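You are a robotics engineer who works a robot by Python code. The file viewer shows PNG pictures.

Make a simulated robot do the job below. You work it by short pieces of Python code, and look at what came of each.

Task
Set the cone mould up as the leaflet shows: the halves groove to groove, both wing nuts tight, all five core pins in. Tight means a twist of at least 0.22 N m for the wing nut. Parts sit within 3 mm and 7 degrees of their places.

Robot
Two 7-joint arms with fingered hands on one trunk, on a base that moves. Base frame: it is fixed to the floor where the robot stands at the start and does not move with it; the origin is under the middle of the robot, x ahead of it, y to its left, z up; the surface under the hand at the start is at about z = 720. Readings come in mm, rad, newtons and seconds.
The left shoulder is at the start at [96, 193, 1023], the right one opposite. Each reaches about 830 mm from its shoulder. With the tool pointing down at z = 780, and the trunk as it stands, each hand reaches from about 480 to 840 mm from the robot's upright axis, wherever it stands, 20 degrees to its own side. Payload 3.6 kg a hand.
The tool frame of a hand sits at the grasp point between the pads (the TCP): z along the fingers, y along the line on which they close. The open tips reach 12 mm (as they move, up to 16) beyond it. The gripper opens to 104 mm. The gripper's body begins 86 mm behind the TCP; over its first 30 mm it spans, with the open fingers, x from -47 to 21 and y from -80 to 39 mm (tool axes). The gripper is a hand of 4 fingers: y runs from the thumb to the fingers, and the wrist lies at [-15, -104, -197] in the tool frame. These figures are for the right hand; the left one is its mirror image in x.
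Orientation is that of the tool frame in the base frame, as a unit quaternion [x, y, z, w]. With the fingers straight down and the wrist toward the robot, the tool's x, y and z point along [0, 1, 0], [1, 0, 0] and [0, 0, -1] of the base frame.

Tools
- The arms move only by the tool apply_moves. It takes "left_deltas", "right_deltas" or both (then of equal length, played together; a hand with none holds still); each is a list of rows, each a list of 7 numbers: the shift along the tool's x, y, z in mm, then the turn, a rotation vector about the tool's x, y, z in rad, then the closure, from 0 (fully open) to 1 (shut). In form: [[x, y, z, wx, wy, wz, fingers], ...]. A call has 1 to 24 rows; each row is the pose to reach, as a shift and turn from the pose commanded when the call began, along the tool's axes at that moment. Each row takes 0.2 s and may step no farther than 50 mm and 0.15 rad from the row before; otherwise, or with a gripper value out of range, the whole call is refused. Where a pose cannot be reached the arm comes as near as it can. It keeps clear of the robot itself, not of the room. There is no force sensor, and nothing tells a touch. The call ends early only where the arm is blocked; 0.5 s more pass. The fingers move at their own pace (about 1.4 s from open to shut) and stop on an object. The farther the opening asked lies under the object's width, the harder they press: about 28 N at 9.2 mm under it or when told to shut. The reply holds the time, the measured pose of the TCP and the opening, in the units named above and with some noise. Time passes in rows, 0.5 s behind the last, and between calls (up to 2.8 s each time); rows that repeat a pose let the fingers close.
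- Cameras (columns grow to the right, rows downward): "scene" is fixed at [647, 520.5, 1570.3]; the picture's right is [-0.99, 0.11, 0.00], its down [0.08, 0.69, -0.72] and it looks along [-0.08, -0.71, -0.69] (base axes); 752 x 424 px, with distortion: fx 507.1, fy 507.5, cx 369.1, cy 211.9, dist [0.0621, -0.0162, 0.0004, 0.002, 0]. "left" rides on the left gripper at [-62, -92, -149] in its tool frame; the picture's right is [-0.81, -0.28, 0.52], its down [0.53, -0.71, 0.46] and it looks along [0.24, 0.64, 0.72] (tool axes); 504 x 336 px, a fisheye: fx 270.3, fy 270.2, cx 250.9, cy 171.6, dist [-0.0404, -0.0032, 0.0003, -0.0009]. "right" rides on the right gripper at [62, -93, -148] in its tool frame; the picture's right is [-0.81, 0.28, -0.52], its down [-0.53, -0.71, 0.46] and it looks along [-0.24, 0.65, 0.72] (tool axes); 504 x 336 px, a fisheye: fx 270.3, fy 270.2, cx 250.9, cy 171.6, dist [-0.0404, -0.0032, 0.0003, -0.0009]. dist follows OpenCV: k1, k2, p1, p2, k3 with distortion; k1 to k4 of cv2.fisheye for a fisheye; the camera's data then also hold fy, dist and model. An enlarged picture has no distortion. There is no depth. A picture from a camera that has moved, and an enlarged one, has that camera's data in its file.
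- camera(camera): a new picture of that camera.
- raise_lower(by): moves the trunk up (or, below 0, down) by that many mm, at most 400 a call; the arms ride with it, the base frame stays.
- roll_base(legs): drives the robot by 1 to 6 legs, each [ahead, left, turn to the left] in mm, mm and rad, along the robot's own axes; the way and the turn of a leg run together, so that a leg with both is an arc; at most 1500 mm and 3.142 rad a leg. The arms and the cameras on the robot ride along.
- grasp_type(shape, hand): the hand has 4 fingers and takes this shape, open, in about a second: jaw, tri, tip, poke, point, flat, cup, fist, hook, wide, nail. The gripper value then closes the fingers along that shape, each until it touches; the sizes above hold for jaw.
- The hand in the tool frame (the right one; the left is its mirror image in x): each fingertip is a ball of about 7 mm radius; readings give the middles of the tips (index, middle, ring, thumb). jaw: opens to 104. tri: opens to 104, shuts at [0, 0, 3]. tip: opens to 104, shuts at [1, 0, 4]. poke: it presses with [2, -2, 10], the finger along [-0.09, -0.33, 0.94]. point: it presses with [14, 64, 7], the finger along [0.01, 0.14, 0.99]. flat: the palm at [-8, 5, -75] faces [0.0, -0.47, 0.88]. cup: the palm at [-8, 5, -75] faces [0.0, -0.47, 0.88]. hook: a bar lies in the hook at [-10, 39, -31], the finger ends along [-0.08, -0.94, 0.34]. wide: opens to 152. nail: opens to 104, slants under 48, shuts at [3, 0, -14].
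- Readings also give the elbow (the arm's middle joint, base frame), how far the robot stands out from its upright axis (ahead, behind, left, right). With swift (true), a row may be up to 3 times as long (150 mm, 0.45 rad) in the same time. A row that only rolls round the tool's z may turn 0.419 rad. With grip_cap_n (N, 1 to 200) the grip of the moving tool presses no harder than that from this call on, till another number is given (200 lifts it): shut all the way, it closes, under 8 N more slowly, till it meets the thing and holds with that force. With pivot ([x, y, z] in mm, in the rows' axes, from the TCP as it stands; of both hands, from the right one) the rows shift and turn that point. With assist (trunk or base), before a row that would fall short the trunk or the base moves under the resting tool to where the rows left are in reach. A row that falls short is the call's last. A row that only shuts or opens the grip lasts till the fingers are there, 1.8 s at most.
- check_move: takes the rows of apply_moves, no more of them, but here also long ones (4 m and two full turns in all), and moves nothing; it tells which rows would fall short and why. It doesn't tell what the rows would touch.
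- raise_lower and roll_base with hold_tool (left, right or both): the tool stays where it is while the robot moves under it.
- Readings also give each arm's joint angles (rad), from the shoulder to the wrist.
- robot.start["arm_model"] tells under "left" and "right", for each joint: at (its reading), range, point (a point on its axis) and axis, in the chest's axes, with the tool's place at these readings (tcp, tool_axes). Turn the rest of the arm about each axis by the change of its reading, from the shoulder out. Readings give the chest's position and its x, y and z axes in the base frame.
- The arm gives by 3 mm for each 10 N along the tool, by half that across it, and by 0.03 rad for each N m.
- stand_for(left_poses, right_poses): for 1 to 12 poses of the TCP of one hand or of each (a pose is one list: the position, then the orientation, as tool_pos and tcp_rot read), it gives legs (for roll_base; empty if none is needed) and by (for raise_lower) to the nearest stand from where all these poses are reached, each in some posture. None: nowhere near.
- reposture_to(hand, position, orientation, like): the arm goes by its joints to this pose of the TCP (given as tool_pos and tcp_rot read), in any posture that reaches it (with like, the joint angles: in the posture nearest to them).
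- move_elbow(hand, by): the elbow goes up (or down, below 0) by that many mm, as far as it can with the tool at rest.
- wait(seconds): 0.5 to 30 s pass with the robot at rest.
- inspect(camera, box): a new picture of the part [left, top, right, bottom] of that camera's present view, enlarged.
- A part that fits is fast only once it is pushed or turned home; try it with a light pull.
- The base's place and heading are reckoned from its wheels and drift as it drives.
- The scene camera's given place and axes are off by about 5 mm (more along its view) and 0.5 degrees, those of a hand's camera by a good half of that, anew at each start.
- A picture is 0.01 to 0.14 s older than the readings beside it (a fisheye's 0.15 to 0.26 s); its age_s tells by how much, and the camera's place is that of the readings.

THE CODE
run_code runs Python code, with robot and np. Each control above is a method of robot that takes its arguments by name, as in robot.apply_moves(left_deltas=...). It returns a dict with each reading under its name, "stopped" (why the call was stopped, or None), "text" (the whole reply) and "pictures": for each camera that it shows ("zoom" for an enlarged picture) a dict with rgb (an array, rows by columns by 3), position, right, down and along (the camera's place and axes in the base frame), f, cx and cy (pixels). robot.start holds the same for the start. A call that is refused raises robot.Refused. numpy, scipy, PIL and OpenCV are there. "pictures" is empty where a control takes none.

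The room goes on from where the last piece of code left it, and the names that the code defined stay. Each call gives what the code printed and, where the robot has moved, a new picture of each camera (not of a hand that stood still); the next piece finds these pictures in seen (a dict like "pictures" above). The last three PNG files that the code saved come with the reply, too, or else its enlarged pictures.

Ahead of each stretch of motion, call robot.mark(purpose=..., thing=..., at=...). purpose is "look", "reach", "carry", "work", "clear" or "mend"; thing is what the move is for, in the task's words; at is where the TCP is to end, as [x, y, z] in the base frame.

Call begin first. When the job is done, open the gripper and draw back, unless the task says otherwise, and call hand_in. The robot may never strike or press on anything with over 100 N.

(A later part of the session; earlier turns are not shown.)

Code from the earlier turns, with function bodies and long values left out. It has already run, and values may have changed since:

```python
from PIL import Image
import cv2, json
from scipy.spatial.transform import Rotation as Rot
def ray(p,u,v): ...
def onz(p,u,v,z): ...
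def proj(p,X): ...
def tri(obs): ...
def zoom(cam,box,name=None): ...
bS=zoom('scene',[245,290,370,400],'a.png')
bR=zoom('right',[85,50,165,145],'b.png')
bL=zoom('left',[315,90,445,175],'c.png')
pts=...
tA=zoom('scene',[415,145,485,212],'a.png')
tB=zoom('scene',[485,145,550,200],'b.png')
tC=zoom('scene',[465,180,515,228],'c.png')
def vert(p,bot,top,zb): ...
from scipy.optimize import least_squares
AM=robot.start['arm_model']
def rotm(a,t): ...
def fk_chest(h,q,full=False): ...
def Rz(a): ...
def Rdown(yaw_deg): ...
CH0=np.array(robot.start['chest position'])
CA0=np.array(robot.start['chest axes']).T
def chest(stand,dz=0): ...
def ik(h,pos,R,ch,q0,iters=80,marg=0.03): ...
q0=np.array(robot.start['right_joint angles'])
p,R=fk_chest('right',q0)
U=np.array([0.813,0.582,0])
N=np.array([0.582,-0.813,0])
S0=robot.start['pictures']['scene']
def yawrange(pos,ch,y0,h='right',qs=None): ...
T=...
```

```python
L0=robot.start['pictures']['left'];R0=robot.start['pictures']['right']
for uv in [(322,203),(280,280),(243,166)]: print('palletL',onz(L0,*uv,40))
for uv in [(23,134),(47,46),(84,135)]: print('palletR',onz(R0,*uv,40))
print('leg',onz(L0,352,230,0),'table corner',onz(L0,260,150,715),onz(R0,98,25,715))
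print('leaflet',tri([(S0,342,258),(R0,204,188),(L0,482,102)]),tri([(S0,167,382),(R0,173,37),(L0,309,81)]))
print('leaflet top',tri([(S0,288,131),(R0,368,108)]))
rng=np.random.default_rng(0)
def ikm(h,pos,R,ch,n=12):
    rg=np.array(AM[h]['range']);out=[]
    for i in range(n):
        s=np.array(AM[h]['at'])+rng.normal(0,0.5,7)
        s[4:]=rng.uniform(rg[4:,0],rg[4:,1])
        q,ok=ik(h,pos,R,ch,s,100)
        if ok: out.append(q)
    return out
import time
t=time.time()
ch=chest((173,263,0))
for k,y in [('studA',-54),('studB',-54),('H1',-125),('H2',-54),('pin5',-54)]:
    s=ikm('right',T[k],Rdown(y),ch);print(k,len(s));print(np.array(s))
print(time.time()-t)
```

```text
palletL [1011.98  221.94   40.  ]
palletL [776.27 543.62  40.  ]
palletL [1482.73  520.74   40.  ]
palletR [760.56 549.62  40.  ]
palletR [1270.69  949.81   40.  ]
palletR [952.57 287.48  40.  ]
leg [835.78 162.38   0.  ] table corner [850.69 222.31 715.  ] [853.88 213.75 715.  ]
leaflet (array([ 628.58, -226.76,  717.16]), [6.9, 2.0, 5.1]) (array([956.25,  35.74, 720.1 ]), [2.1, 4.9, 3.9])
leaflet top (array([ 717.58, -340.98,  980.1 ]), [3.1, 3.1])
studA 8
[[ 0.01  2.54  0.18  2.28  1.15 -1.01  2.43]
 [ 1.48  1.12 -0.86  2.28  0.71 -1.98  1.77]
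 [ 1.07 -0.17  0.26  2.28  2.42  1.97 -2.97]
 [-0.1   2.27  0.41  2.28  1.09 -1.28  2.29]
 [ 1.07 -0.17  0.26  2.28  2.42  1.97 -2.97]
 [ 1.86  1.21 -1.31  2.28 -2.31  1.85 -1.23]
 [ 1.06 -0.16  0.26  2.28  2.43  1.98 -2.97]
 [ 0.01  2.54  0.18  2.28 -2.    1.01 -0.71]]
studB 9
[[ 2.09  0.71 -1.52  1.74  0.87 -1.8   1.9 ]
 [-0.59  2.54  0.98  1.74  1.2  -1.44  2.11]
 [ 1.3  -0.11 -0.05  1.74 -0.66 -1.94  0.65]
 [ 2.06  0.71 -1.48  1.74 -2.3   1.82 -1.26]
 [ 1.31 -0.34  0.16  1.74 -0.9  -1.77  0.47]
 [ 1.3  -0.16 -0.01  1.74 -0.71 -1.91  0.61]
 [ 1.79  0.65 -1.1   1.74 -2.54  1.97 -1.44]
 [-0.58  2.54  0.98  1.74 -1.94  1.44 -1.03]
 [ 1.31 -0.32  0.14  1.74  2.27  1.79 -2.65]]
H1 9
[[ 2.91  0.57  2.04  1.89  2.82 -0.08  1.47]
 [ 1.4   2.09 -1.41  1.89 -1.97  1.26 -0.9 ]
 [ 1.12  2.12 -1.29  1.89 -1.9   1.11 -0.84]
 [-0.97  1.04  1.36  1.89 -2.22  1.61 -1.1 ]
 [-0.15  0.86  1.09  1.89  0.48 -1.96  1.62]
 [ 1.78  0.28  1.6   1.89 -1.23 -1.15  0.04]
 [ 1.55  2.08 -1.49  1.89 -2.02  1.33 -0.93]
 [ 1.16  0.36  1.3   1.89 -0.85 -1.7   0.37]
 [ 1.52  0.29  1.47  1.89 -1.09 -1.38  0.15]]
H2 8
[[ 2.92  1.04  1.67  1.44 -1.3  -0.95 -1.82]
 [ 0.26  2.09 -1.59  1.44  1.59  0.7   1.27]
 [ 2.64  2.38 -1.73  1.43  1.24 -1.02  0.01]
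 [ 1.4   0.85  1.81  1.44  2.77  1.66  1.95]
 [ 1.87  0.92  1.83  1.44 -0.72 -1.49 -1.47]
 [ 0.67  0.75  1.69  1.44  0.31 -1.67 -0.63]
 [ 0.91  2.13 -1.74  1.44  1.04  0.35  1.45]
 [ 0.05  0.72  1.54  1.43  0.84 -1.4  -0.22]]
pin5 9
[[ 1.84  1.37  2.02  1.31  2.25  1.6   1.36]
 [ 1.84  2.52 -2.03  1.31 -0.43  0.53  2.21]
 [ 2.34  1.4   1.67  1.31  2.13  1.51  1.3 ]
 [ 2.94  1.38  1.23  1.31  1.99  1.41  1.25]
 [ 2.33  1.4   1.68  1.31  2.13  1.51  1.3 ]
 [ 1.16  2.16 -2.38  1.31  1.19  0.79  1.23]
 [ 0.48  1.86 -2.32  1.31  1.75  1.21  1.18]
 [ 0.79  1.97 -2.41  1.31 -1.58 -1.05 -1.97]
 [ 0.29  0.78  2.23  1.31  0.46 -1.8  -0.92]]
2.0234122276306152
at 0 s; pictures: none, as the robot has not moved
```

```python
def nrm(v): v=np.array(v,float);return v/np.linalg.norm(v)
def rv(a,t): return Rot.from_rotvec(np.outer(t,nrm(a))).as_matrix()
def sub1(a,p,q):
    pp=p-np.outer(p@a,a);qq=q-np.outer(q@a,a)
    return np.arctan2(np.cross(pp,qq)@a,(pp*qq).sum(1))
def dav(Rs,a1,a2,a3):
    a1,a2,a3=nrm(a1),nrm(a2),nrm(a3);n=len(Rs)
    v=Rs@a3;c=v@a1
    A=a1@a3;B=a1@np.cross(a2,a3);ph=np.arctan2(B,A);r=np.hypot(A,B)
    out=[]
    for s in (1,-1):
        d2=ph+s*np.arccos(np.clip(c/r,-1,1));R2=rv(a2,d2)
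        d1=sub1(a1,R2@a3,v);R1=rv(a1,d1)
        R3=np.transpose(R1@R2,(0,2,1))@Rs
        d3=sub1(a3,np.tile(a2,(n,1)),R3@a2)
        out.append(np.stack([d1,d2,d3],1))
    return out
wrap=lambda x:(x+np.pi)%(2*np.pi)-np.pi
PH=np.radians(np.arange(0,360,5.))
def ika(h,pos,R,ch,fam=1):
    m=AM[h];at=np.array(m['at']);P=np.array(m['point']);A=np.array(m['axis']);rg=np.array(m['range'])
    c,Rc=ch;pt=Rc.T@(np.array(pos,float)-c);Rt=Rc.T@R
    Rt0=np.array(m['tool_axes']).T;Rtot=Rt@Rt0.T
    W=pt+Rtot@(P[5]-np.array(m['tcp']));S=P[1];D=np.linalg.norm(W-S)
    g=np.linspace(0.3,rg[3,1],200);w=(rv(A[3],g-at[3])@(P[5]-P[3]))+P[3]-S;d=np.linalg.norm(w,axis=1)
    if D>d.max() or D<d.min(): return None
    q4=np.interp(-D,-d,g);R4=rotm(A[3],q4-at[3]);w0=R4@(P[5]-P[3])+P[3]-S
    Ra=Rot.align_vectors([W-S],[w0])[0].as_matrix()
    Rs=rv(W-S,PH)@Ra
    el=(Rs@(P[3]-S)+S)@Rc.T+c
    Rw=np.transpose(Rs@R4,(0,2,1))@Rtot
    Q=[];E=[]
    for s in dav(Rs,*A[:3]):
        for w_ in dav(Rw,*A[4:]):
            q=np.c_[s+at[:3],np.full(len(s),q4),w_+at[4:]]
            mid=rg.mean(1);q=wrap(q-mid)+mid
            Q.append(q);E.append(el)
    Q=np.vstack(Q);E=np.vstack(E)
    mg=np.minimum(Q-rg[:,0],rg[:,1]-Q).min(1)
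    k=(mg>0)&(Q[:,5]*fam>0)
    if not k.any(): return None
    return Q[k],E[k],mg[k]
def best(h,pos,R,ch,fam=1):
    r=ika(h,pos,R,ch,fam)
    if r is None: return None
    Q,E,mg=r
    k=(E[:,2]<ch[0][2]+80)&(E[:,2]>850)&(Q[:,2]*(1)<0.6)&(Q[:,1]>0.2)
    if not k.any(): return None
    i=np.argmax(np.where(k,mg,-1));return Q[i],E[i],mg[i]
def report(st,dz):
    ch=chest(st,dz);print('stand',st,dz)
    for k in ('studA','studB'):
        print('  ',k,' '.join('%d:%s'%(y,'--' if (b:=best('right',T[k],Rdown(y),ch)) is None else '%.0f'%(b[2]*100)) for y in range(-200,161,20)))
    o=[]
    for k,p,y in [('mould',[706,-3,755],-54),('mouldhi',[706,-3,850],-54),('H1',T['H1'],-125),('H2',T['H2'],-54),('bar',T['bar'],-54),('pin1',T['pin1'],-54),('pin5',T['pin5'],-54),('nut1',T['nut1'],-100),('nut2',T['nut2'],-100),('nut1',T['nut1'],-10),('nut2',T['nut2'],-10)]:
        b=best('right',p,Rdown(y),ch);o.append(k+':'+('--' if b is None else '%.0f'%(b[2]*100)))
    print('  ',' '.join(o))
for st in [(100,150,0),(120,200,-10),(173,263,0),(173,230,-20),(230,250,-25),(300,280,-40)]:
    for dz in (0,100,180): report(st,dz)
```

```text
stand (100, 150, 0) 0
   studA -200:30 -180:24 -160:22 -140:24 -120:28 -100:32 -80:37 -60:38 -40:46 -20:39 0:38 20:45 40:4 60:41 80:80 100:75 120:58 140:42 160:30
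   studB -200:-- -180:-- -160:-- -140:-- -120:-- -100:-- -80:-- -60:34 -40:58 -20:69 0:71 20:57 40:19 60:57 80:80 100:-- 120:-- 140:-- 160:--
   mould:50 mouldhi:39 H1:36 H2:24 bar:24 pin1:23 pin5:48 nut1:4 nut2:-- nut1:30 nut2:10
stand (100, 150, 0) 100
   studA -200:38 -180:32 -160:30 -140:31 -120:35 -100:38 -80:41 -60:45 -40:50 -20:39 0:36 20:54 40:31 60:53 80:94 100:87 120:67 140:51 160:38
   studB -200:-- -180:-- -160:-- -140:-- -120:-- -100:-- -80:-- -60:-- -40:64 -20:60 0:61 20:62 40:25 60:67 80:61 100:-- 120:-- 140:-- 160:--
   mould:54 mouldhi:50 H1:50 H2:42 bar:55 pin1:39 pin5:66 nut1:9 nut2:10 nut1:58 nut2:31
stand (100, 150, 0) 180
   studA -200:40 -180:35 -160:36 -140:37 -120:40 -100:42 -80:45 -60:50 -40:39 -20:25 0:16 20:39 40:42 60:69 80:107 100:90 120:70 140:55 160:40
   studB -200:-- -180:-- -160:-- -140:-- -120:-- -100:-- -80:-- -60:-- -40:58 -20:51 0:51 20:62 40:36 60:75 80:-- 100:-- 120:-- 140:-- 160:--
   mould:55 mouldhi:53 H1:66 H2:40 bar:47 pin1:50 pin5:71 nut1:0 nut2:19 nut1:79 nut2:53
stand (120, 200, -10) 0
   studA -200:23 -180:16 -160:13 -140:19 -120:28 -100:34 -80:39 -60:43 -40:50 -20:45 0:46 20:49 40:4 60:55 80:82 100:69 120:51 140:36 160:23
   studB -200:-- -180:-- -160:-- -140:-- -120:-- -100:-- -80:-- -60:-- -40:61 -20:71 0:75 20:43 40:23 60:67 80:58 100:-- 120:-- 140:-- 160:--
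   mould:54 mouldhi:41 H1:50 H2:48 bar:38 pin1:6 pin5:32 nut1:18 nut2:0 nut1:25 nut2:9
stand (120, 200, -10) 100
   studA -200:32 -180:18 -160:14 -140:22 -120:35 -100:39 -80:44 -60:47 -40:50 -20:40 0:41 20:60 40:42 60:66 80:97 100:77 120:60 140:43 160:32
   studB -200:-- -180:-- -160:-- -140:-- -120:-- -100:-- -80:-- -60:-- -40:42 -20:62 0:65 20:50 40:29 60:73 80:-- 100:-- 120:-- 140:-- 160:--
   mould:59 mouldhi:54 H1:65 H2:54 bar:61 pin1:37 pin5:57 nut1:18 nut2:20 nut1:63 nut2:43
stand (120, 200, -10) 180
   studA -200:-- -180:-- -160:-- -140:-- -120:34 -100:42 -80:47 -60:52 -40:38 -20:25 0:23 20:51 40:50 60:79 80:102 100:82 120:62 140:38 160:--
   studB -200:-- -180:-- -160:-- -140:-- -120:-- -100:-- -80:-- -60:-- -40:-- -20:51 0:57 20:47 40:41 60:-- 80:-- 100:-- 120:-- 140:-- 160:--
   mould:51 mouldhi:58 H1:61 H2:51 bar:56 pin1:53 pin5:80 nut1:7 nut2:21 nut1:87 nut2:64
stand (173, 263, 0) 0
   studA -200:29 -180:24 -160:23 -140:21 -120:25 -100:26 -80:29 -60:26 -40:18 -20:17 0:22 20:33 40:25 60:62 80:78 100:62 120:51 140:37 160:29
   studB -200:-- -180:-- -160:-- -140:11 -120:25 -100:31 -80:38 -60:46 -40:55 -20:63 0:63 20:47 40:11 60:58 80:82 100:65 120:42 140:17 160:--
   mould:43 mouldhi:31 H1:49 H2:46 bar:59 pin1:54 pin5:59 nut1:21 nut2:15 nut1:60 nut2:41
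stand (173, 263, 0) 100
   studA -200:40 -180:38 -160:36 -140:31 -120:34 -100:33 -80:34 -60:36 -40:29 -20:24 0:33 20:43 40:52 60:72 80:87 100:78 120:61 140:50 160:40
   studB -200:-- -180:-- -160:-- -140:4 -120:33 -100:38 -80:44 -60:53 -40:55 -20:46 0:49 20:59 40:43 60:71 80:94 100:74 120:47 140:-- 160:--
   mould:49 mouldhi:44 H1:69 H2:72 bar:83 pin1:72 pin5:44 nut1:21 nut2:11 nut1:79 nut2:68
stand (173, 263, 0) 180
   studA -200:49 -180:43 -160:41 -140:42 -120:39 -100:42 -80:45 -60:36 -40:22 -20:4 0:23 20:43 40:61 60:87 80:103 100:87 120:69 140:56 160:49
   studB -200:-- -180:-- -160:-- -140:-- -120:-- -100:46 -80:50 -60:56 -40:46 -20:35 0:31 20:59 40:49 60:85 80:93 100:57 120:-- 140:-- 160:--
   mould:40 mouldhi:52 H1:79 H2:97 bar:96 pin1:82 pin5:91 nut1:5 nut2:-- nut1:93 nut2:92
stand (173, 230, -20) 0
   studA -200:25 -180:7 -160:1 -140:3 -120:15 -100:32 -80:38 -60:45 -40:44 -20:39 0:41 20:47 40:8 60:59 80:80 100:68 120:51 140:37 160:25
   studB -200:-- -180:-- -160:-- -140:-- -120:-- -100:-- -80:-- -60:-- -40:-- -20:66 0:75 20:44 40:25 60:67 80:-- 100:-- 120:-- 140:-- 160:--
   mould:52 mouldhi:43 H1:54 H2:59 bar:53 pin1:24 pin5:23 nut1:24 nut2:5 nut1:41 nut2:34
stand (173, 230, -20) 100
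   studA -200:25 -180:-- -160:-- -140:-- -120:21 -100:35 -80:42 -60:47 -40:47 -20:38 0:40 20:54 40:41 60:68 80:92 100:76 120:59 140:45 160:25
   studB -200:-- -180:-- -160:-- -140:-- -120:-- -100:-- -80:-- -60:-- -40:-- -20:56 0:63 20:51 40:29 60:66 80:-- 100:-- 120:-- 140:-- 160:--
   mould:55 mouldhi:52 H1:68 H2:69 bar:67 pin1:41 pin5:56 nut1:19 nut2:22 nut1:68 nut2:51
stand (173, 230, -20) 180
   studA -200:-- -180:-- -160:-- -140:-- -120:-- -100:37 -80:47 -60:48 -40:34 -20:20 0:22 20:51 40:54 60:80 80:100 100:81 120:62 140:-- 160:--
   studB -200:-- -180:-- -160:-- -140:-- -120:-- -100:-- -80:-- -60:-- -40:-- -20:-- 0:51 20:51 40:34 60:-- 80:-- 100:-- 120:-- 140:-- 160:--
   mould:35 mouldhi:55 H1:58 H2:61 bar:63 pin1:64 pin5:82 nut1:6 nut2:15 nut1:92 nut2:72
stand (230, 250, -25) 0
   studA -200:34 -180:24 -160:18 -140:21 -120:27 -100:30 -80:34 -60:38 -40:29 -20:26 0:29 20:38 40:9 60:59 80:81 100:68 120:55 140:42 160:34
   studB -200:-- -180:-- -160:-- -140:-- -120:-- -100:-- -80:-- -60:-- -40:37 -20:66 0:72 20:53 40:11 60:62 80:67 100:-- 120:-- 140:-- 160:--
   mould:51 mouldhi:38 H1:54 H2:28 bar:10 pin1:5 pin5:34 nut1:30 nut2:6 nut1:46 nut2:40
stand (230, 250, -25) 100
   studA -200:41 -180:32 -160:19 -140:20 -120:31 -100:38 -80:40 -60:46 -40:39 -20:30 0:37 20:48 40:42 60:69 80:94 100:79 120:63 140:49 160:41
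   studB -200:-- -180:-- -160:-- -140:-- -120:-- -100:-- -80:-- -60:-- -40:-- -20:53 0:55 20:58 40:24 60:69 80:62 100:-- 120:-- 140:-- 160:--
   mould:52 mouldhi:51 H1:67 H2:78 bar:79 pin1:54 pin5:63 nut1:16 nut2:13 nut1:72 nut2:59
stand (230, 250, -25) 180
   studA -200:36 -180:-- -160:-- -140:8 -120:27 -100:38 -80:41 -60:42 -40:26 -20:10 0:19 20:46 40:57 60:80 80:98 100:81 120:65 140:53 160:36
   studB -200:-- -180:-- -160:-- -140:-- -120:-- -100:-- -80:-- -60:-- -40:-- -20:32 0:40 20:59 40:34 60:67 80:-- 100:-- 120:-- 140:-- 160:--
   mould:37 mouldhi:51 H1:52 H2:66 bar:106 pin1:79 pin5:87 nut1:1 nut2:3 nut1:99 nut2:80
stand (300, 280, -40) 0
   studA -200:-- -180:-- -160:-- -140:-- -120:-- -100:13 -80:40 -60:33 -40:26 -20:24 0:29 20:32 40:29 60:68 80:77 100:65 120:54 140:39 160:--
   studB -200:-- -180:-- -160:-- -140:-- -120:-- -100:-- -80:-- -60:-- -40:-- -20:-- 0:66 20:46 40:10 60:61 80:-- 100:-- 120:-- 140:-- 160:--
   mould:32 mouldhi:40 H1:58 H2:1 bar:57 pin1:-- pin5:63 nut1:44 nut2:18 nut1:74 nut2:58
stand (300, 280, -40) 100
   studA -200:-- -180:-- -160:-- -140:-- -120:-- -100:7 -80:36 -60:44 -40:36 -20:28 0:39 20:44 40:45 60:78 80:88 100:74 120:60 140:41 160:--
   studB -200:-- -180:-- -160:-- -140:-- -120:-- -100:-- -80:-- -60:-- -40:-- -20:-- 0:51 20:50 40:17 60:-- 80:-- 100:-- 120:-- 140:-- 160:--
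   mould:28 mouldhi:32 H1:54 H2:58 bar:76 pin1:72 pin5:83 nut1:23 nut2:15 nut1:104 nut2:74
stand (300, 280, -40) 180
   studA -200:-- -180:-- -160:-- -140:-- -120:-- -100:11 -80:36 -60:35 -40:21 -20:8 0:25 20:47 40:63 60:89 80:91 100:77 120:63 140:-- 160:--
   studB -200:-- -180:-- -160:-- -140:-- -120:-- -100:-- -80:-- -60:-- -40:-- -20:-- 0:32 20:37 40:24 60:-- 80:-- 100:-- 120:-- 140:-- 160:--
   mould:-- mouldhi:33 H1:50 H2:37 bar:83 pin1:94 pin5:97 nut1:7 nut2:2 nut1:112 nut2:95
at 0 s; pictures: none, as the robot has not moved
```

```python
import pickle
P0={}
P0['sB']=zoom('scene',[240,335,340,400],'a.png')
P0['sA']=zoom('scene',[280,293,380,358],'b.png')
P0['r']=zoom('right',[85,55,165,140],'c.png')
P0['l']=zoom('left',[325,95,435,170])
P0['l1']=zoom('left',[325,90,390,155]);P0['l2']=zoom('left',[375,105,440,170])
P0['r1']=zoom('right',[100,55,155,110]);P0['r2']=zoom('right',[100,90,155,145])
P0['tA']=tA;P0['tB']=tB;P0['tC']=tC
for k,p in P0.items(): print(k,p['f'],p['rgb'].shape)
```

```text
sB 3321.1 (421, 752, 3)
sA 3312.9 (421, 752, 3)
r 1094.6 (504, 504, 3)
l 856.1 (504, 504, 3)
l1 1599.2 (504, 504, 3)
l2 1266.8 (504, 504, 3)
r1 1599.2 (504, 504, 3)
r2 1746.3 (504, 504, 3)
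tA 3194.2 (421, 752, 3)
tB 3897.3 (421, 752, 3)
tC 4463.3 (421, 752, 3)
at 0 s; pictures: a.png, b.png, c.png
```

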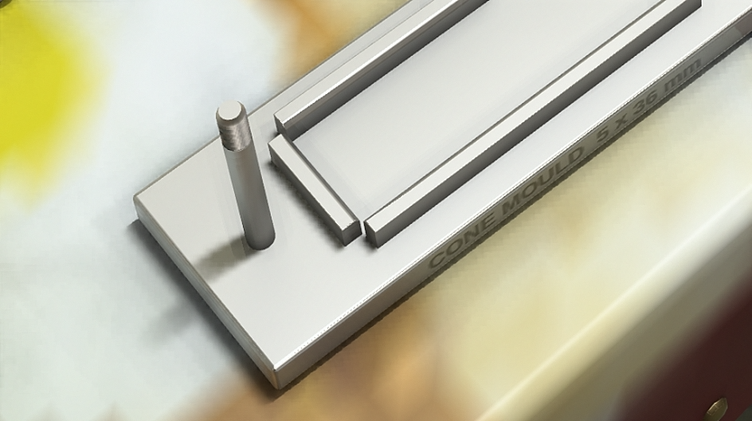

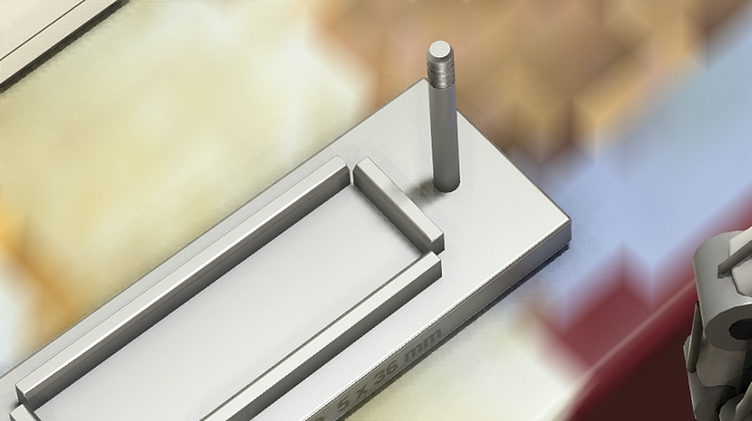

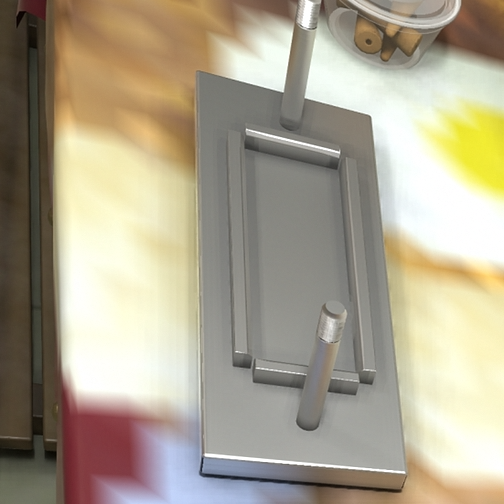

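```python
def quat(R): return Rot.from_matrix(R).as_quat().tolist()
def pose(p,y): return list(map(float,p))+quat(Rdown(y))
poses=[pose(T['studB'],-85),pose(T['studB'],95),pose(T['studB'],5),pose(T['studA'],-90),pose(T['studA'],90),pose([706,-3,850],-54),pose(T['H1'],-125),pose(T['H2'],-54),pose(T['pin5'],-54),pose(T['pin1'],-54),pose(T['nut2'],-10),pose(T['nut1'],-10)]
r=robot.stand_for(right_poses=poses);print(r)
print('shelf',onz(L0,163,263,0),onz(L0,110,330,0),onz(R0,14,42,0))
print('curtain',onz(L0,265,150,0),onz(L0,150,240,0))
for st in [(200,260,0),(200,230,5),(180,220,5)]:
    for dz in (80,): report(st,dz)
```

```text
{'stopped': None, 'text': 'legs: [[225.0, 150.0, 0.0]]\nby: 0.0', 'legs': [[225.0, 150.0, 0.0]], 'by': 0.0, 'pictures': {}}
shelf [1202.82 1290.63    0.  ] [ 873.48 2052.34    0.  ] [1177.46 1250.69    0.  ]
curtain [1529.8   370.23    0.  ] [1431.15 1398.47    0.  ]
stand (200, 260, 0) 80
   studA -200:41 -180:36 -160:33 -140:33 -120:28 -100:32 -80:32 -60:23 -40:16 -20:16 0:21 20:31 40:39 60:59 80:73 100:80 120:64 140:52 160:41
   studB -200:25 -180:20 -160:22 -140:26 -120:31 -100:36 -80:42 -60:47 -40:54 -20:48 0:48 20:63 40:35 60:60 80:99 100:77 120:58 140:38 160:25
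   mould:48 mouldhi:38 H1:59 H2:69 bar:81 pin1:73 pin5:18 nut1:24 nut2:11 nut1:71 nut2:66
stand (200, 230, 5) 80
   studA -200:45 -180:36 -160:32 -140:29 -120:29 -100:28 -80:28 -60:17 -40:10 -20:8 0:12 20:22 40:33 60:48 80:62 100:75 120:65 140:53 160:45
   studB -200:34 -180:27 -160:25 -140:29 -120:32 -100:36 -80:40 -60:45 -40:52 -20:46 0:44 20:57 40:24 60:50 80:93 100:84 120:65 140:47 160:34
   mould:43 mouldhi:32 H1:49 H2:71 bar:83 pin1:67 pin5:54 nut1:21 nut2:4 nut1:58 nut2:67
stand (180, 220, 5) 80
   studA -200:43 -180:39 -160:34 -140:33 -120:29 -100:31 -80:30 -60:24 -40:16 -20:13 0:17 20:26 40:30 60:53 80:68 100:81 120:66 140:52 160:43
   studB -200:25 -180:18 -160:22 -140:27 -120:31 -100:34 -80:39 -60:47 -40:54 -20:49 0:48 20:65 40:29 60:51 80:95 100:80 120:60 140:41 160:25
   mould:46 mouldhi:38 H1:53 H2:66 bar:80 pin1:73 pin5:37 nut1:18 nut2:5 nut1:62 nut2:61
at 0 s; pictures: scene
```

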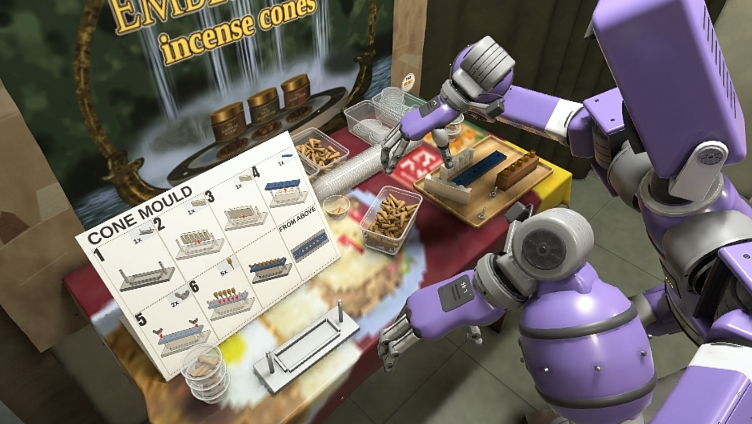

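```python
def show(r):
    print('t',r['time'],'stopped',r['stopped'])
    R=Rot.from_quat(r['right_tcp_rot']).as_matrix()
    print('R pos',r['right_tool_pos'],'yaw %.2f'%np.degrees(np.arctan2(R[1,1],R[0,1])),'z-axis',np.round(R[:,2],4).tolist(),'open',r['right_opening'],r['right_shape'])
    print('tips',r['right_fingertips']);print('q',r['right_joint angles'],'elbow',r['right_elbow'])
    print('chest',r['chest position'],r['chest axes'][0],'base',r['robot x, y, heading'])
robot.mark(purpose='reach',thing='mould halves on the tray (stand between tray and mould base)',at=[650,14,964])
r=robot.roll_base(legs=[[185,240,0]]);show(r);last=r
print(r['text'])
```

```text
t 3.0 stopped None
R pos [658.6, 22.1, 964.4] yaw 0.49 z-axis [0.0, 0.0, -1.0] open 103.4 jaw
tips [[6.4, 58.6, 3.1], [-11.4, 58.9, 4.2], [-27.9, 58.0, 0.2], [0.4, -59.2, 2.2]]
q [1.81, 0.979, -0.513, 2.286, -1.915, 1.958, -2.196] elbow [469.8, -198.3, 971.3]
chest [271.1, 243.4, 1034.6] [0.8011, 0.0065, -0.5985] base [191.5, 240.9, 0.012]
time: 3.0
left_tool_pos: [712.7, 425.1, 993.1]
left_tcp_rot: [0.704, 0.71, 0.0, 0.0]
left_opening: 103.6
left_shape: jaw
left_fingertips: [[-6.0, 57.8, 2.5], [11.0, 59.1, 3.8], [28.6, 60.3, -0.4], [0.0, -58.7, 2.1]]
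left_joint angles: [1.998, 0.733, -0.675, 2.037, 1.093, -2.011, 0.911]
left_elbow: [524.3, 633.4, 990.0]
right_tool_pos: [658.6, 22.1, 964.4]
right_tcp_rot: [0.704, 0.71, 0.0, 0.0]
right_opening: 103.4
right_shape: jaw
right_fingertips: [[6.4, 58.6, 3.1], [-11.4, 58.9, 4.2], [-27.9, 58.0, 0.2], [0.4, -59.2, 2.2]]
right_joint angles: [1.81, 0.979, -0.513, 2.286, -1.915, 1.958, -2.196]
right_elbow: [469.8, -198.3, 971.3]
trunk travel left (down, up): [-250.0, 286.0]
robot x, y, heading: [191.5, 240.9, 0.012]
stands out: [600.0, 292.0, 465.0, 521.0]
chest position: [271.1, 243.4, 1034.6]
chest axes: [[0.8011, 0.0065, -0.5985], [-0.0082, 1.0, -0.0001], [0.5985, 0.005, 0.8011]]
at 3 s; pictures: scene, right, left
```

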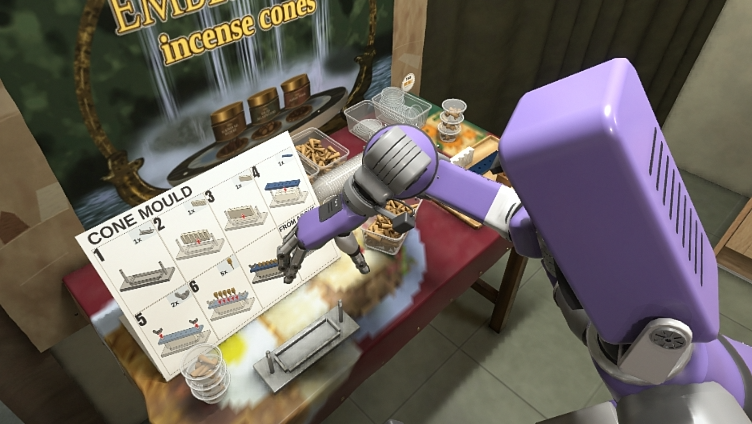

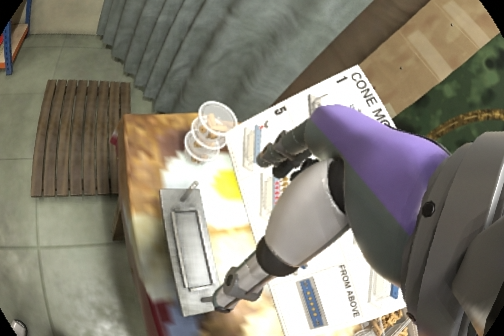

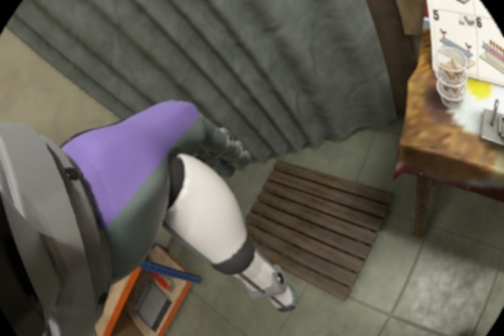

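```python
P1={}
P1['r']=zoom('right',[125,175,265,320],'a.png')
P1['rB']=zoom('right',[148,176,228,256],'b.png')
P1['rA']=zoom('right',[160,240,240,320])
P1['s']=zoom('scene',[270,215,390,295],'c.png')
st1=last
```

```text
at 3 s; pictures: a.png, b.png, c.png
```

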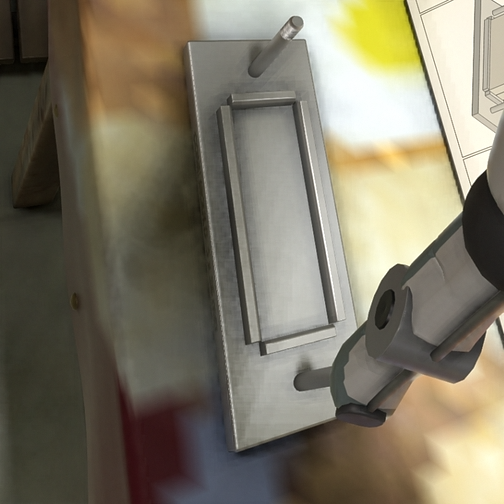

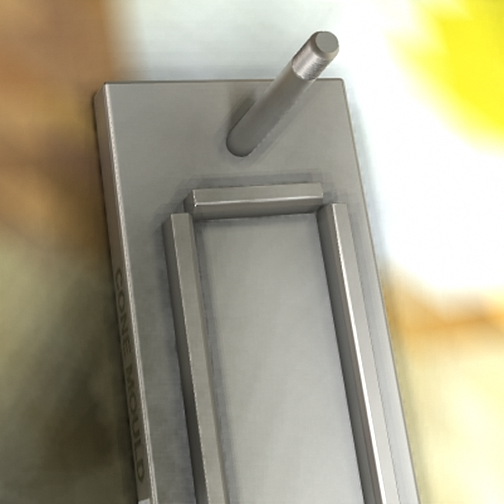

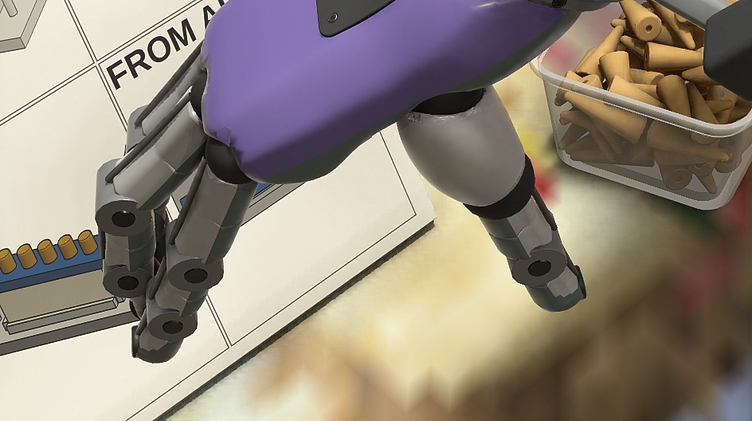

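```python
from PIL import ImageDraw
def crop(p,box,s=4,gam=1.0,pts=None,lines=None,tick=10):
    im=p['rgb'] if isinstance(p,dict) else p
    l,t,r_,b=[int(x) for x in box]
    M=np.array([[s,0,-l*s+ (s-1)/2],[0,s,-t*s+(s-1)/2]],float)
    c=cv2.warpAffine(im,M,((r_-l)*s,(b-t)*s),flags=cv2.INTER_CUBIC)
    if gam!=1: c=(255*(c/255.)**gam).astype(np.uint8)
    I=Image.fromarray(c);d=ImageDraw.Draw(I)
    f=lambda u,v:((u-l)*s+(s-1)/2,(v-t)*s+(s-1)/2)
    if tick:
        for u in range((l//tick+1)*tick,r_,tick):
            x=f(u,0)[0];d.line([(x,0),(x,6)],fill=(255,0,0))
            if u%(2*tick)==0:d.text((x-8,7),str(u),fill=(255,0,0))
        for v in range((t//tick+1)*tick,b,tick):
            y=f(0,v)[1];d.line([(0,y),(6,y)],fill=(255,0,0))
            if v%(2*tick)==0:d.text((8,y-5),str(v),fill=(255,0,0))
    for L in (lines or []):
        d.line([f(*x) for x in L],fill=(0,255,0))
    for q in (pts if pts is not None else []):
        x,y=f(*q);d.ellipse([x-1.5,y-1.5,x+1.5,y+1.5],fill=(255,0,0))
    return I
def sheet(ims,name,cols=2):
    w=max(i.width for i in ims);h=max(i.height for i in ims);rows=(len(ims)+cols-1)//cols
    S=Image.new('RGB',(w*min(cols,len(ims)),h*rows))
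    for k,i in enumerate(ims):S.paste(i,((k%cols)*w,(k//cols)*h))
    S.save(name)
crop(P0['sB'],[200,90,400,260],5).save('a.png')
crop(P0['sA'],[300,130,480,290],5).save('b.png')
crop(P1['rB'],[150,20,360,240],4).save('c.png')
```

```text
at 3 s; pictures: a.png, b.png, c.png
```

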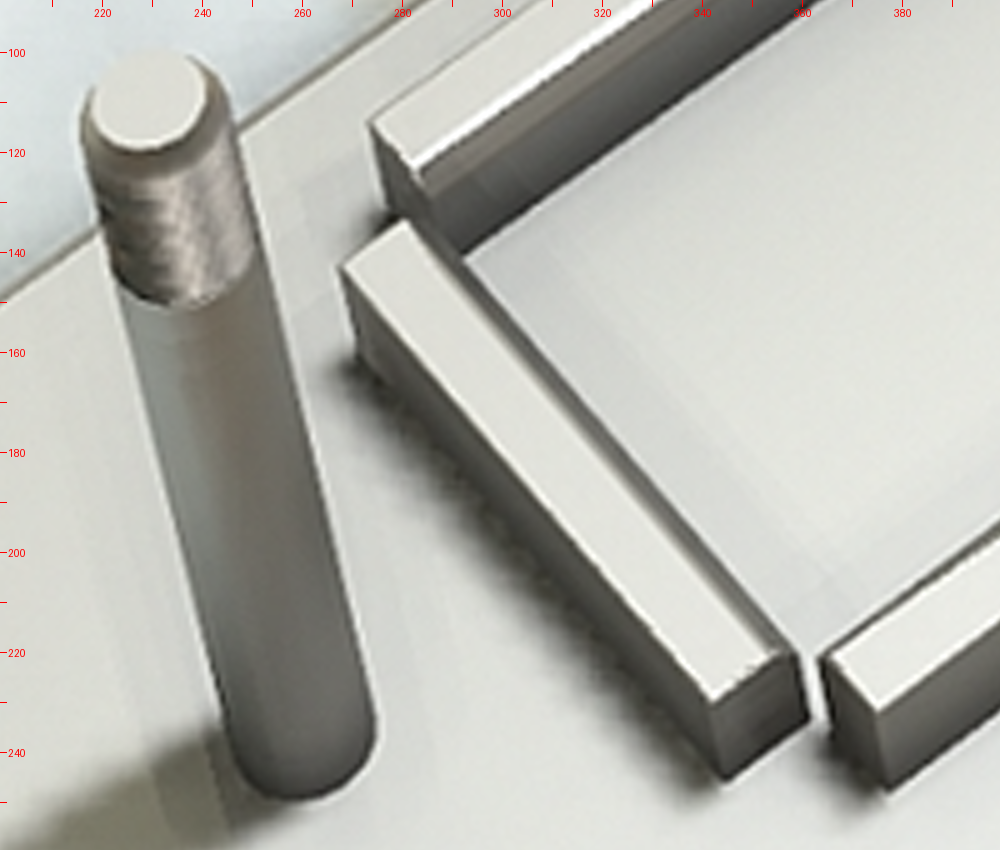

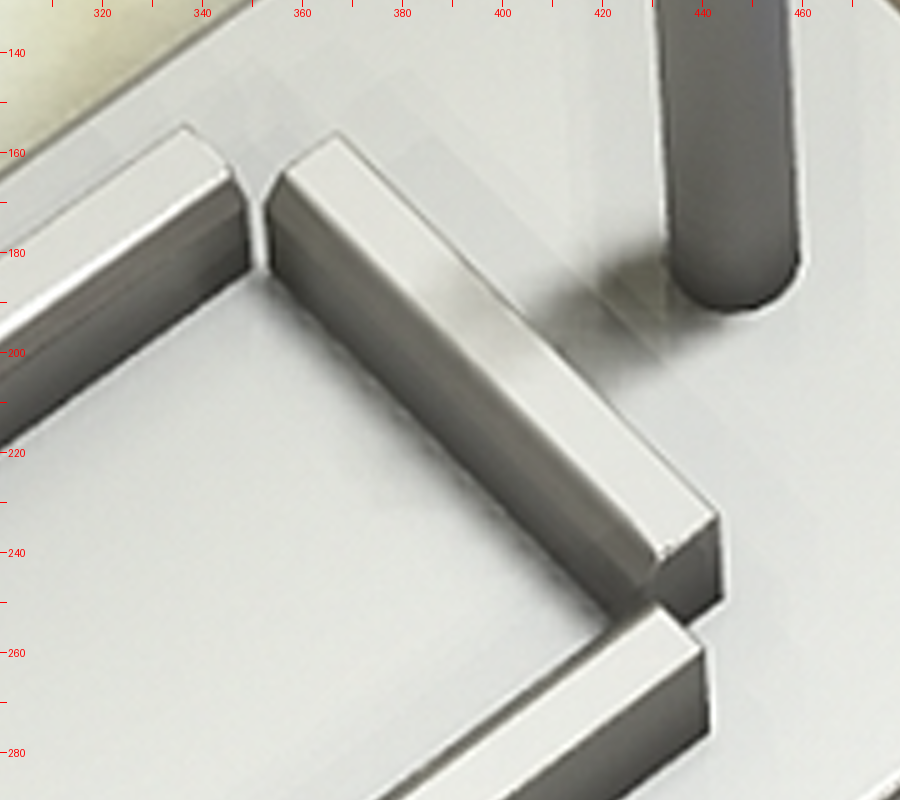

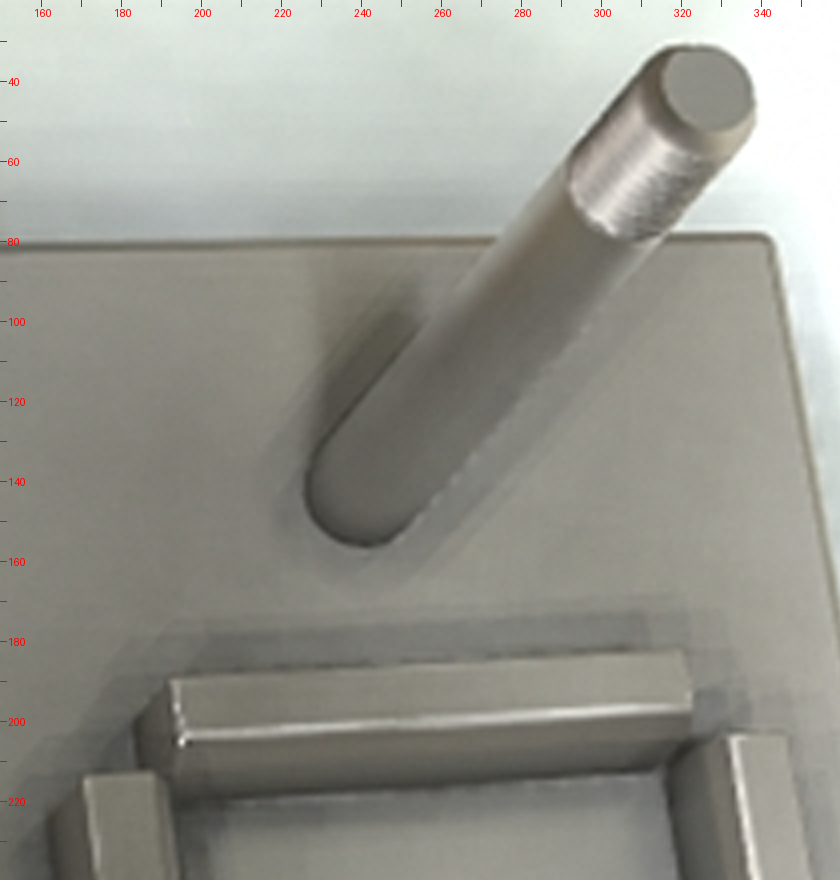

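```python
PAR={};SIG={};PRI={}
def addp(n,v,s=None): PAR[n]=float(v);PRI[n]=float(v);SIG[n]=s
for c,st,sr in (('scene',5,0.0087),('right',2.8,0.005),('left',2.8,0.005)):
    for i in range(3): addp(f'{c}_t{i}',0,st*(1.5 if i==2 else 1));addp(f'{c}_r{i}',0,sr)
addp('dx',0,6);addp('dy',0,6);addp('dth',0,0.015)
for n,v in dict(bx=706,by=-3,bz=726,byaw=np.radians(35.6),sp=79,hs=67,pl=59,pw=19,rt=5,rh=7,ll=58,sl=18,ch=1.2,bl=99,bw=35).items(): addp(n,v,None)
def tag(p,cam,ep): p['cam']=cam;p['ep']=ep;return p
for k,p in P0.items(): tag(p,{'s':'scene','t':'scene','r':'right','l':'left'}[k[0]],0)
for p,c in ((bS,'scene'),(bR,'right'),(bL,'left'),(S0,'scene'),(R0,'right'),(L0,'left')): tag(p,c,0)
for k,p in P1.items(): tag(p,{'s':'scene','r':'right'}[k[0]],1)
def campose(p,V):
    c=p['cam'];Rc=np.stack([p['right'],p['down'],p['along']],1)
    u_,_,vt=np.linalg.svd(Rc);Rc=u_@vt
    o=np.array(p['position'])+Rc@np.array([V[f'{c}_t{i}'] for i in range(3)])
    Rc=Rc@Rot.from_rotvec([V[f'{c}_r{i}'] for i in range(3)]).as_matrix()
    if p['ep']==0 or c=='scene':
        D=Rz(V['dth']);piv=np.array([190,240,0.]);o=D@(o-piv)+piv+[V['dx'],V['dy'],0];Rc=D@Rc
    return o,Rc
def cor(p,V=None):
    o,Rc=campose(p,V or PAR);q=dict(p);q.update(position=o,right=Rc[:,0],down=Rc[:,1],along=Rc[:,2]);return q
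def base2w(V,x): return np.array(x,float)@Rz(V['byaw']).T+[V['bx'],V['by'],V['bz']]
OBS=[] # (pic, fn(V)->world point, u, v, sigma)
def B(expr):
    code=compile(expr,'e','eval');f=lambda V:base2w(V,eval(code,{},V));f.name=expr;return f
def ob(p,f,u,v,s=1.0,cr=None):
    if cr: l,t,sc=cr;u=l+(u-(sc-1)/2)/sc;v=t+(v-(sc-1)/2)/sc
    OBS.append((p,f,u,v,s))
c=(200,90,5);p=P0['sB']
for e,u,v in [('sp,0,hs',150,100),('sp,0,0',299.5,733),('ll,-pw-rt,rh',369,122),('ll,-pw-ch,rh',413,170),('pl+rt,-sl,rh',339,267),('pl+rt,sl,rh',711,705),('pl+rt,sl,0',726,783),('pl,sl,0',812,719),('ll,pw+rt,rh',876,713),('ll,pw+rt,0',890,793)]: ob(p,B(e),u,v,0.6,c)
c=(300,130,5);p=P0['sA']
for e,u,v in [('-ll,-pw-rt,rh',185,123),('-ll,-pw,0',252,268),('-pl,-sl,0',270,272),('-pl-rt,-sl,rh',336,131),('-pl-rt,sl,rh',720,514),('-pl-rt,sl,0',724,598),('-ll,pw+rt,rh',704,649),('-ll,pw+rt,0',711,733),('-sp,0,0',734,256)]: ob(p,B(e),u,v,0.6,c)
ob(p,B('-sp,0,hs'),440.5,49,0.8)
c=(150,20,4);p=P1['rB']
for e,u,v in [('sp,0,hs',707,88),('sp,0,0',363,490),('pl+rt,sl,rh',170,680),('pl+rt,-sl,rh',683,651),('pl,-sl,0',657,771),('ll,pw+rt,rh',84,775),('ll,-pw-rt,rh',785,735)]: ob(p,B(e),u,v,0.6,c)
for p,i in ((bR,1),(bL,2)):
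    for k,e in [('studA_top','-sp,0,hs'),('studB_top','sp,0,hs'),('cA_near','-bl,bw,0'),('cA_far','-bl,-bw,0'),('cB_near','bl,bw,0'),('cB_far','bl,-bw,0')]: ob(p,B(e),*pts[k][i],1.5)
for k,e in [('cA_near','-bl,bw,0'),('cA_far','-bl,-bw,0'),('cB_near','bl,bw,0'),('cB_far','bl,-bw,0')]: ob(bS,B(e),*pts[k][0],1.5)
def resid(V,obs):
    out=[];cache={}
    for p,f,u,v,s in obs:
        if id(p) not in cache: cache[id(p)]=cor(p,V)
        out.append((proj(cache[id(p)],f(V))[0]-(u,v))/s)
    return np.array(out)
def solve(names=None,obs=None,verbose=True):
    names=names or list(PAR);obs=obs or OBS
    def F(x):
        V=dict(PAR);V.update(zip(names,x))
        return np.r_[resid(V,obs).ravel(),[(V[n]-PRI[n])/(SIG[n] or 1e3) for n in names]]
    r=least_squares(F,[PAR[n] for n in names],loss='soft_l1',f_scale=2,x_scale='jac')
    PAR.update(zip(names,map(float,r.x)));sd=np.sqrt(np.diag(np.linalg.pinv(r.jac.T@r.jac)))
    if verbose:
        print(' '.join('%s=%.4g(%.2g)'%(n,x,s) for n,x,s in zip(names,r.x,sd)))
        e=resid(PAR,obs);print('rms',np.sqrt((e**2).mean()))
        for o,ee in zip(obs,e):
            if np.abs(ee).max()>2.5: print('  out',o[0]['cam'],getattr(o[1],'name',''),round(o[2],1),round(o[3],1),ee*o[4])
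solve()
crop(P1['rA'],[120,130,420,460],3).save('a.png')
crop(P0['r2'],[100,120,400,440],3).save('b.png')
crop(P0['r1'],[100,0,400,300],3).save('c.png')
```

```text
scene_t0=-3.822(3.6) scene_r0=0.004123(0.0027) scene_t1=0.3297(3) scene_r1=0.008423(0.0032) scene_t2=-2.983(6) scene_r2=-0.004475(0.0031) right_t0=-0.8939(2.3) right_r0=0.001397(0.0028) right_t1=0.6915(2.4) right_r1=-0.00783(0.0032) right_t2=-0.3405(2.9) right_r2=-0.0008909(0.0029) left_t0=0.3627(2.3) left_r0=0.001983(0.0039) left_t1=-0.2985(2.3) left_r1=0.00156(0.0039) left_t2=-1.582(2.9) left_r2=-0.0006247(0.0039) dx=4.045(1.8) dy=5.126(2.9) dth=-0.0006106(0.0041) bx=703.8(2.7) by=2.63(3) bz=732(4.6) byaw=0.6212(0.005) sp=79.83(0.66) hs=65.65(0.65) pl=58.34(0.49) pw=18.56(0.19) rt=5.72(0.12) rh=8.497(0.16) ll=57.65(0.48) sl=17.86(0.16) ch=1.503(0.25) bl=98.69(0.84) bw=34.08(0.36)
rms 0.506707905360753
at 3 s; pictures: a.png, b.png, c.png
```

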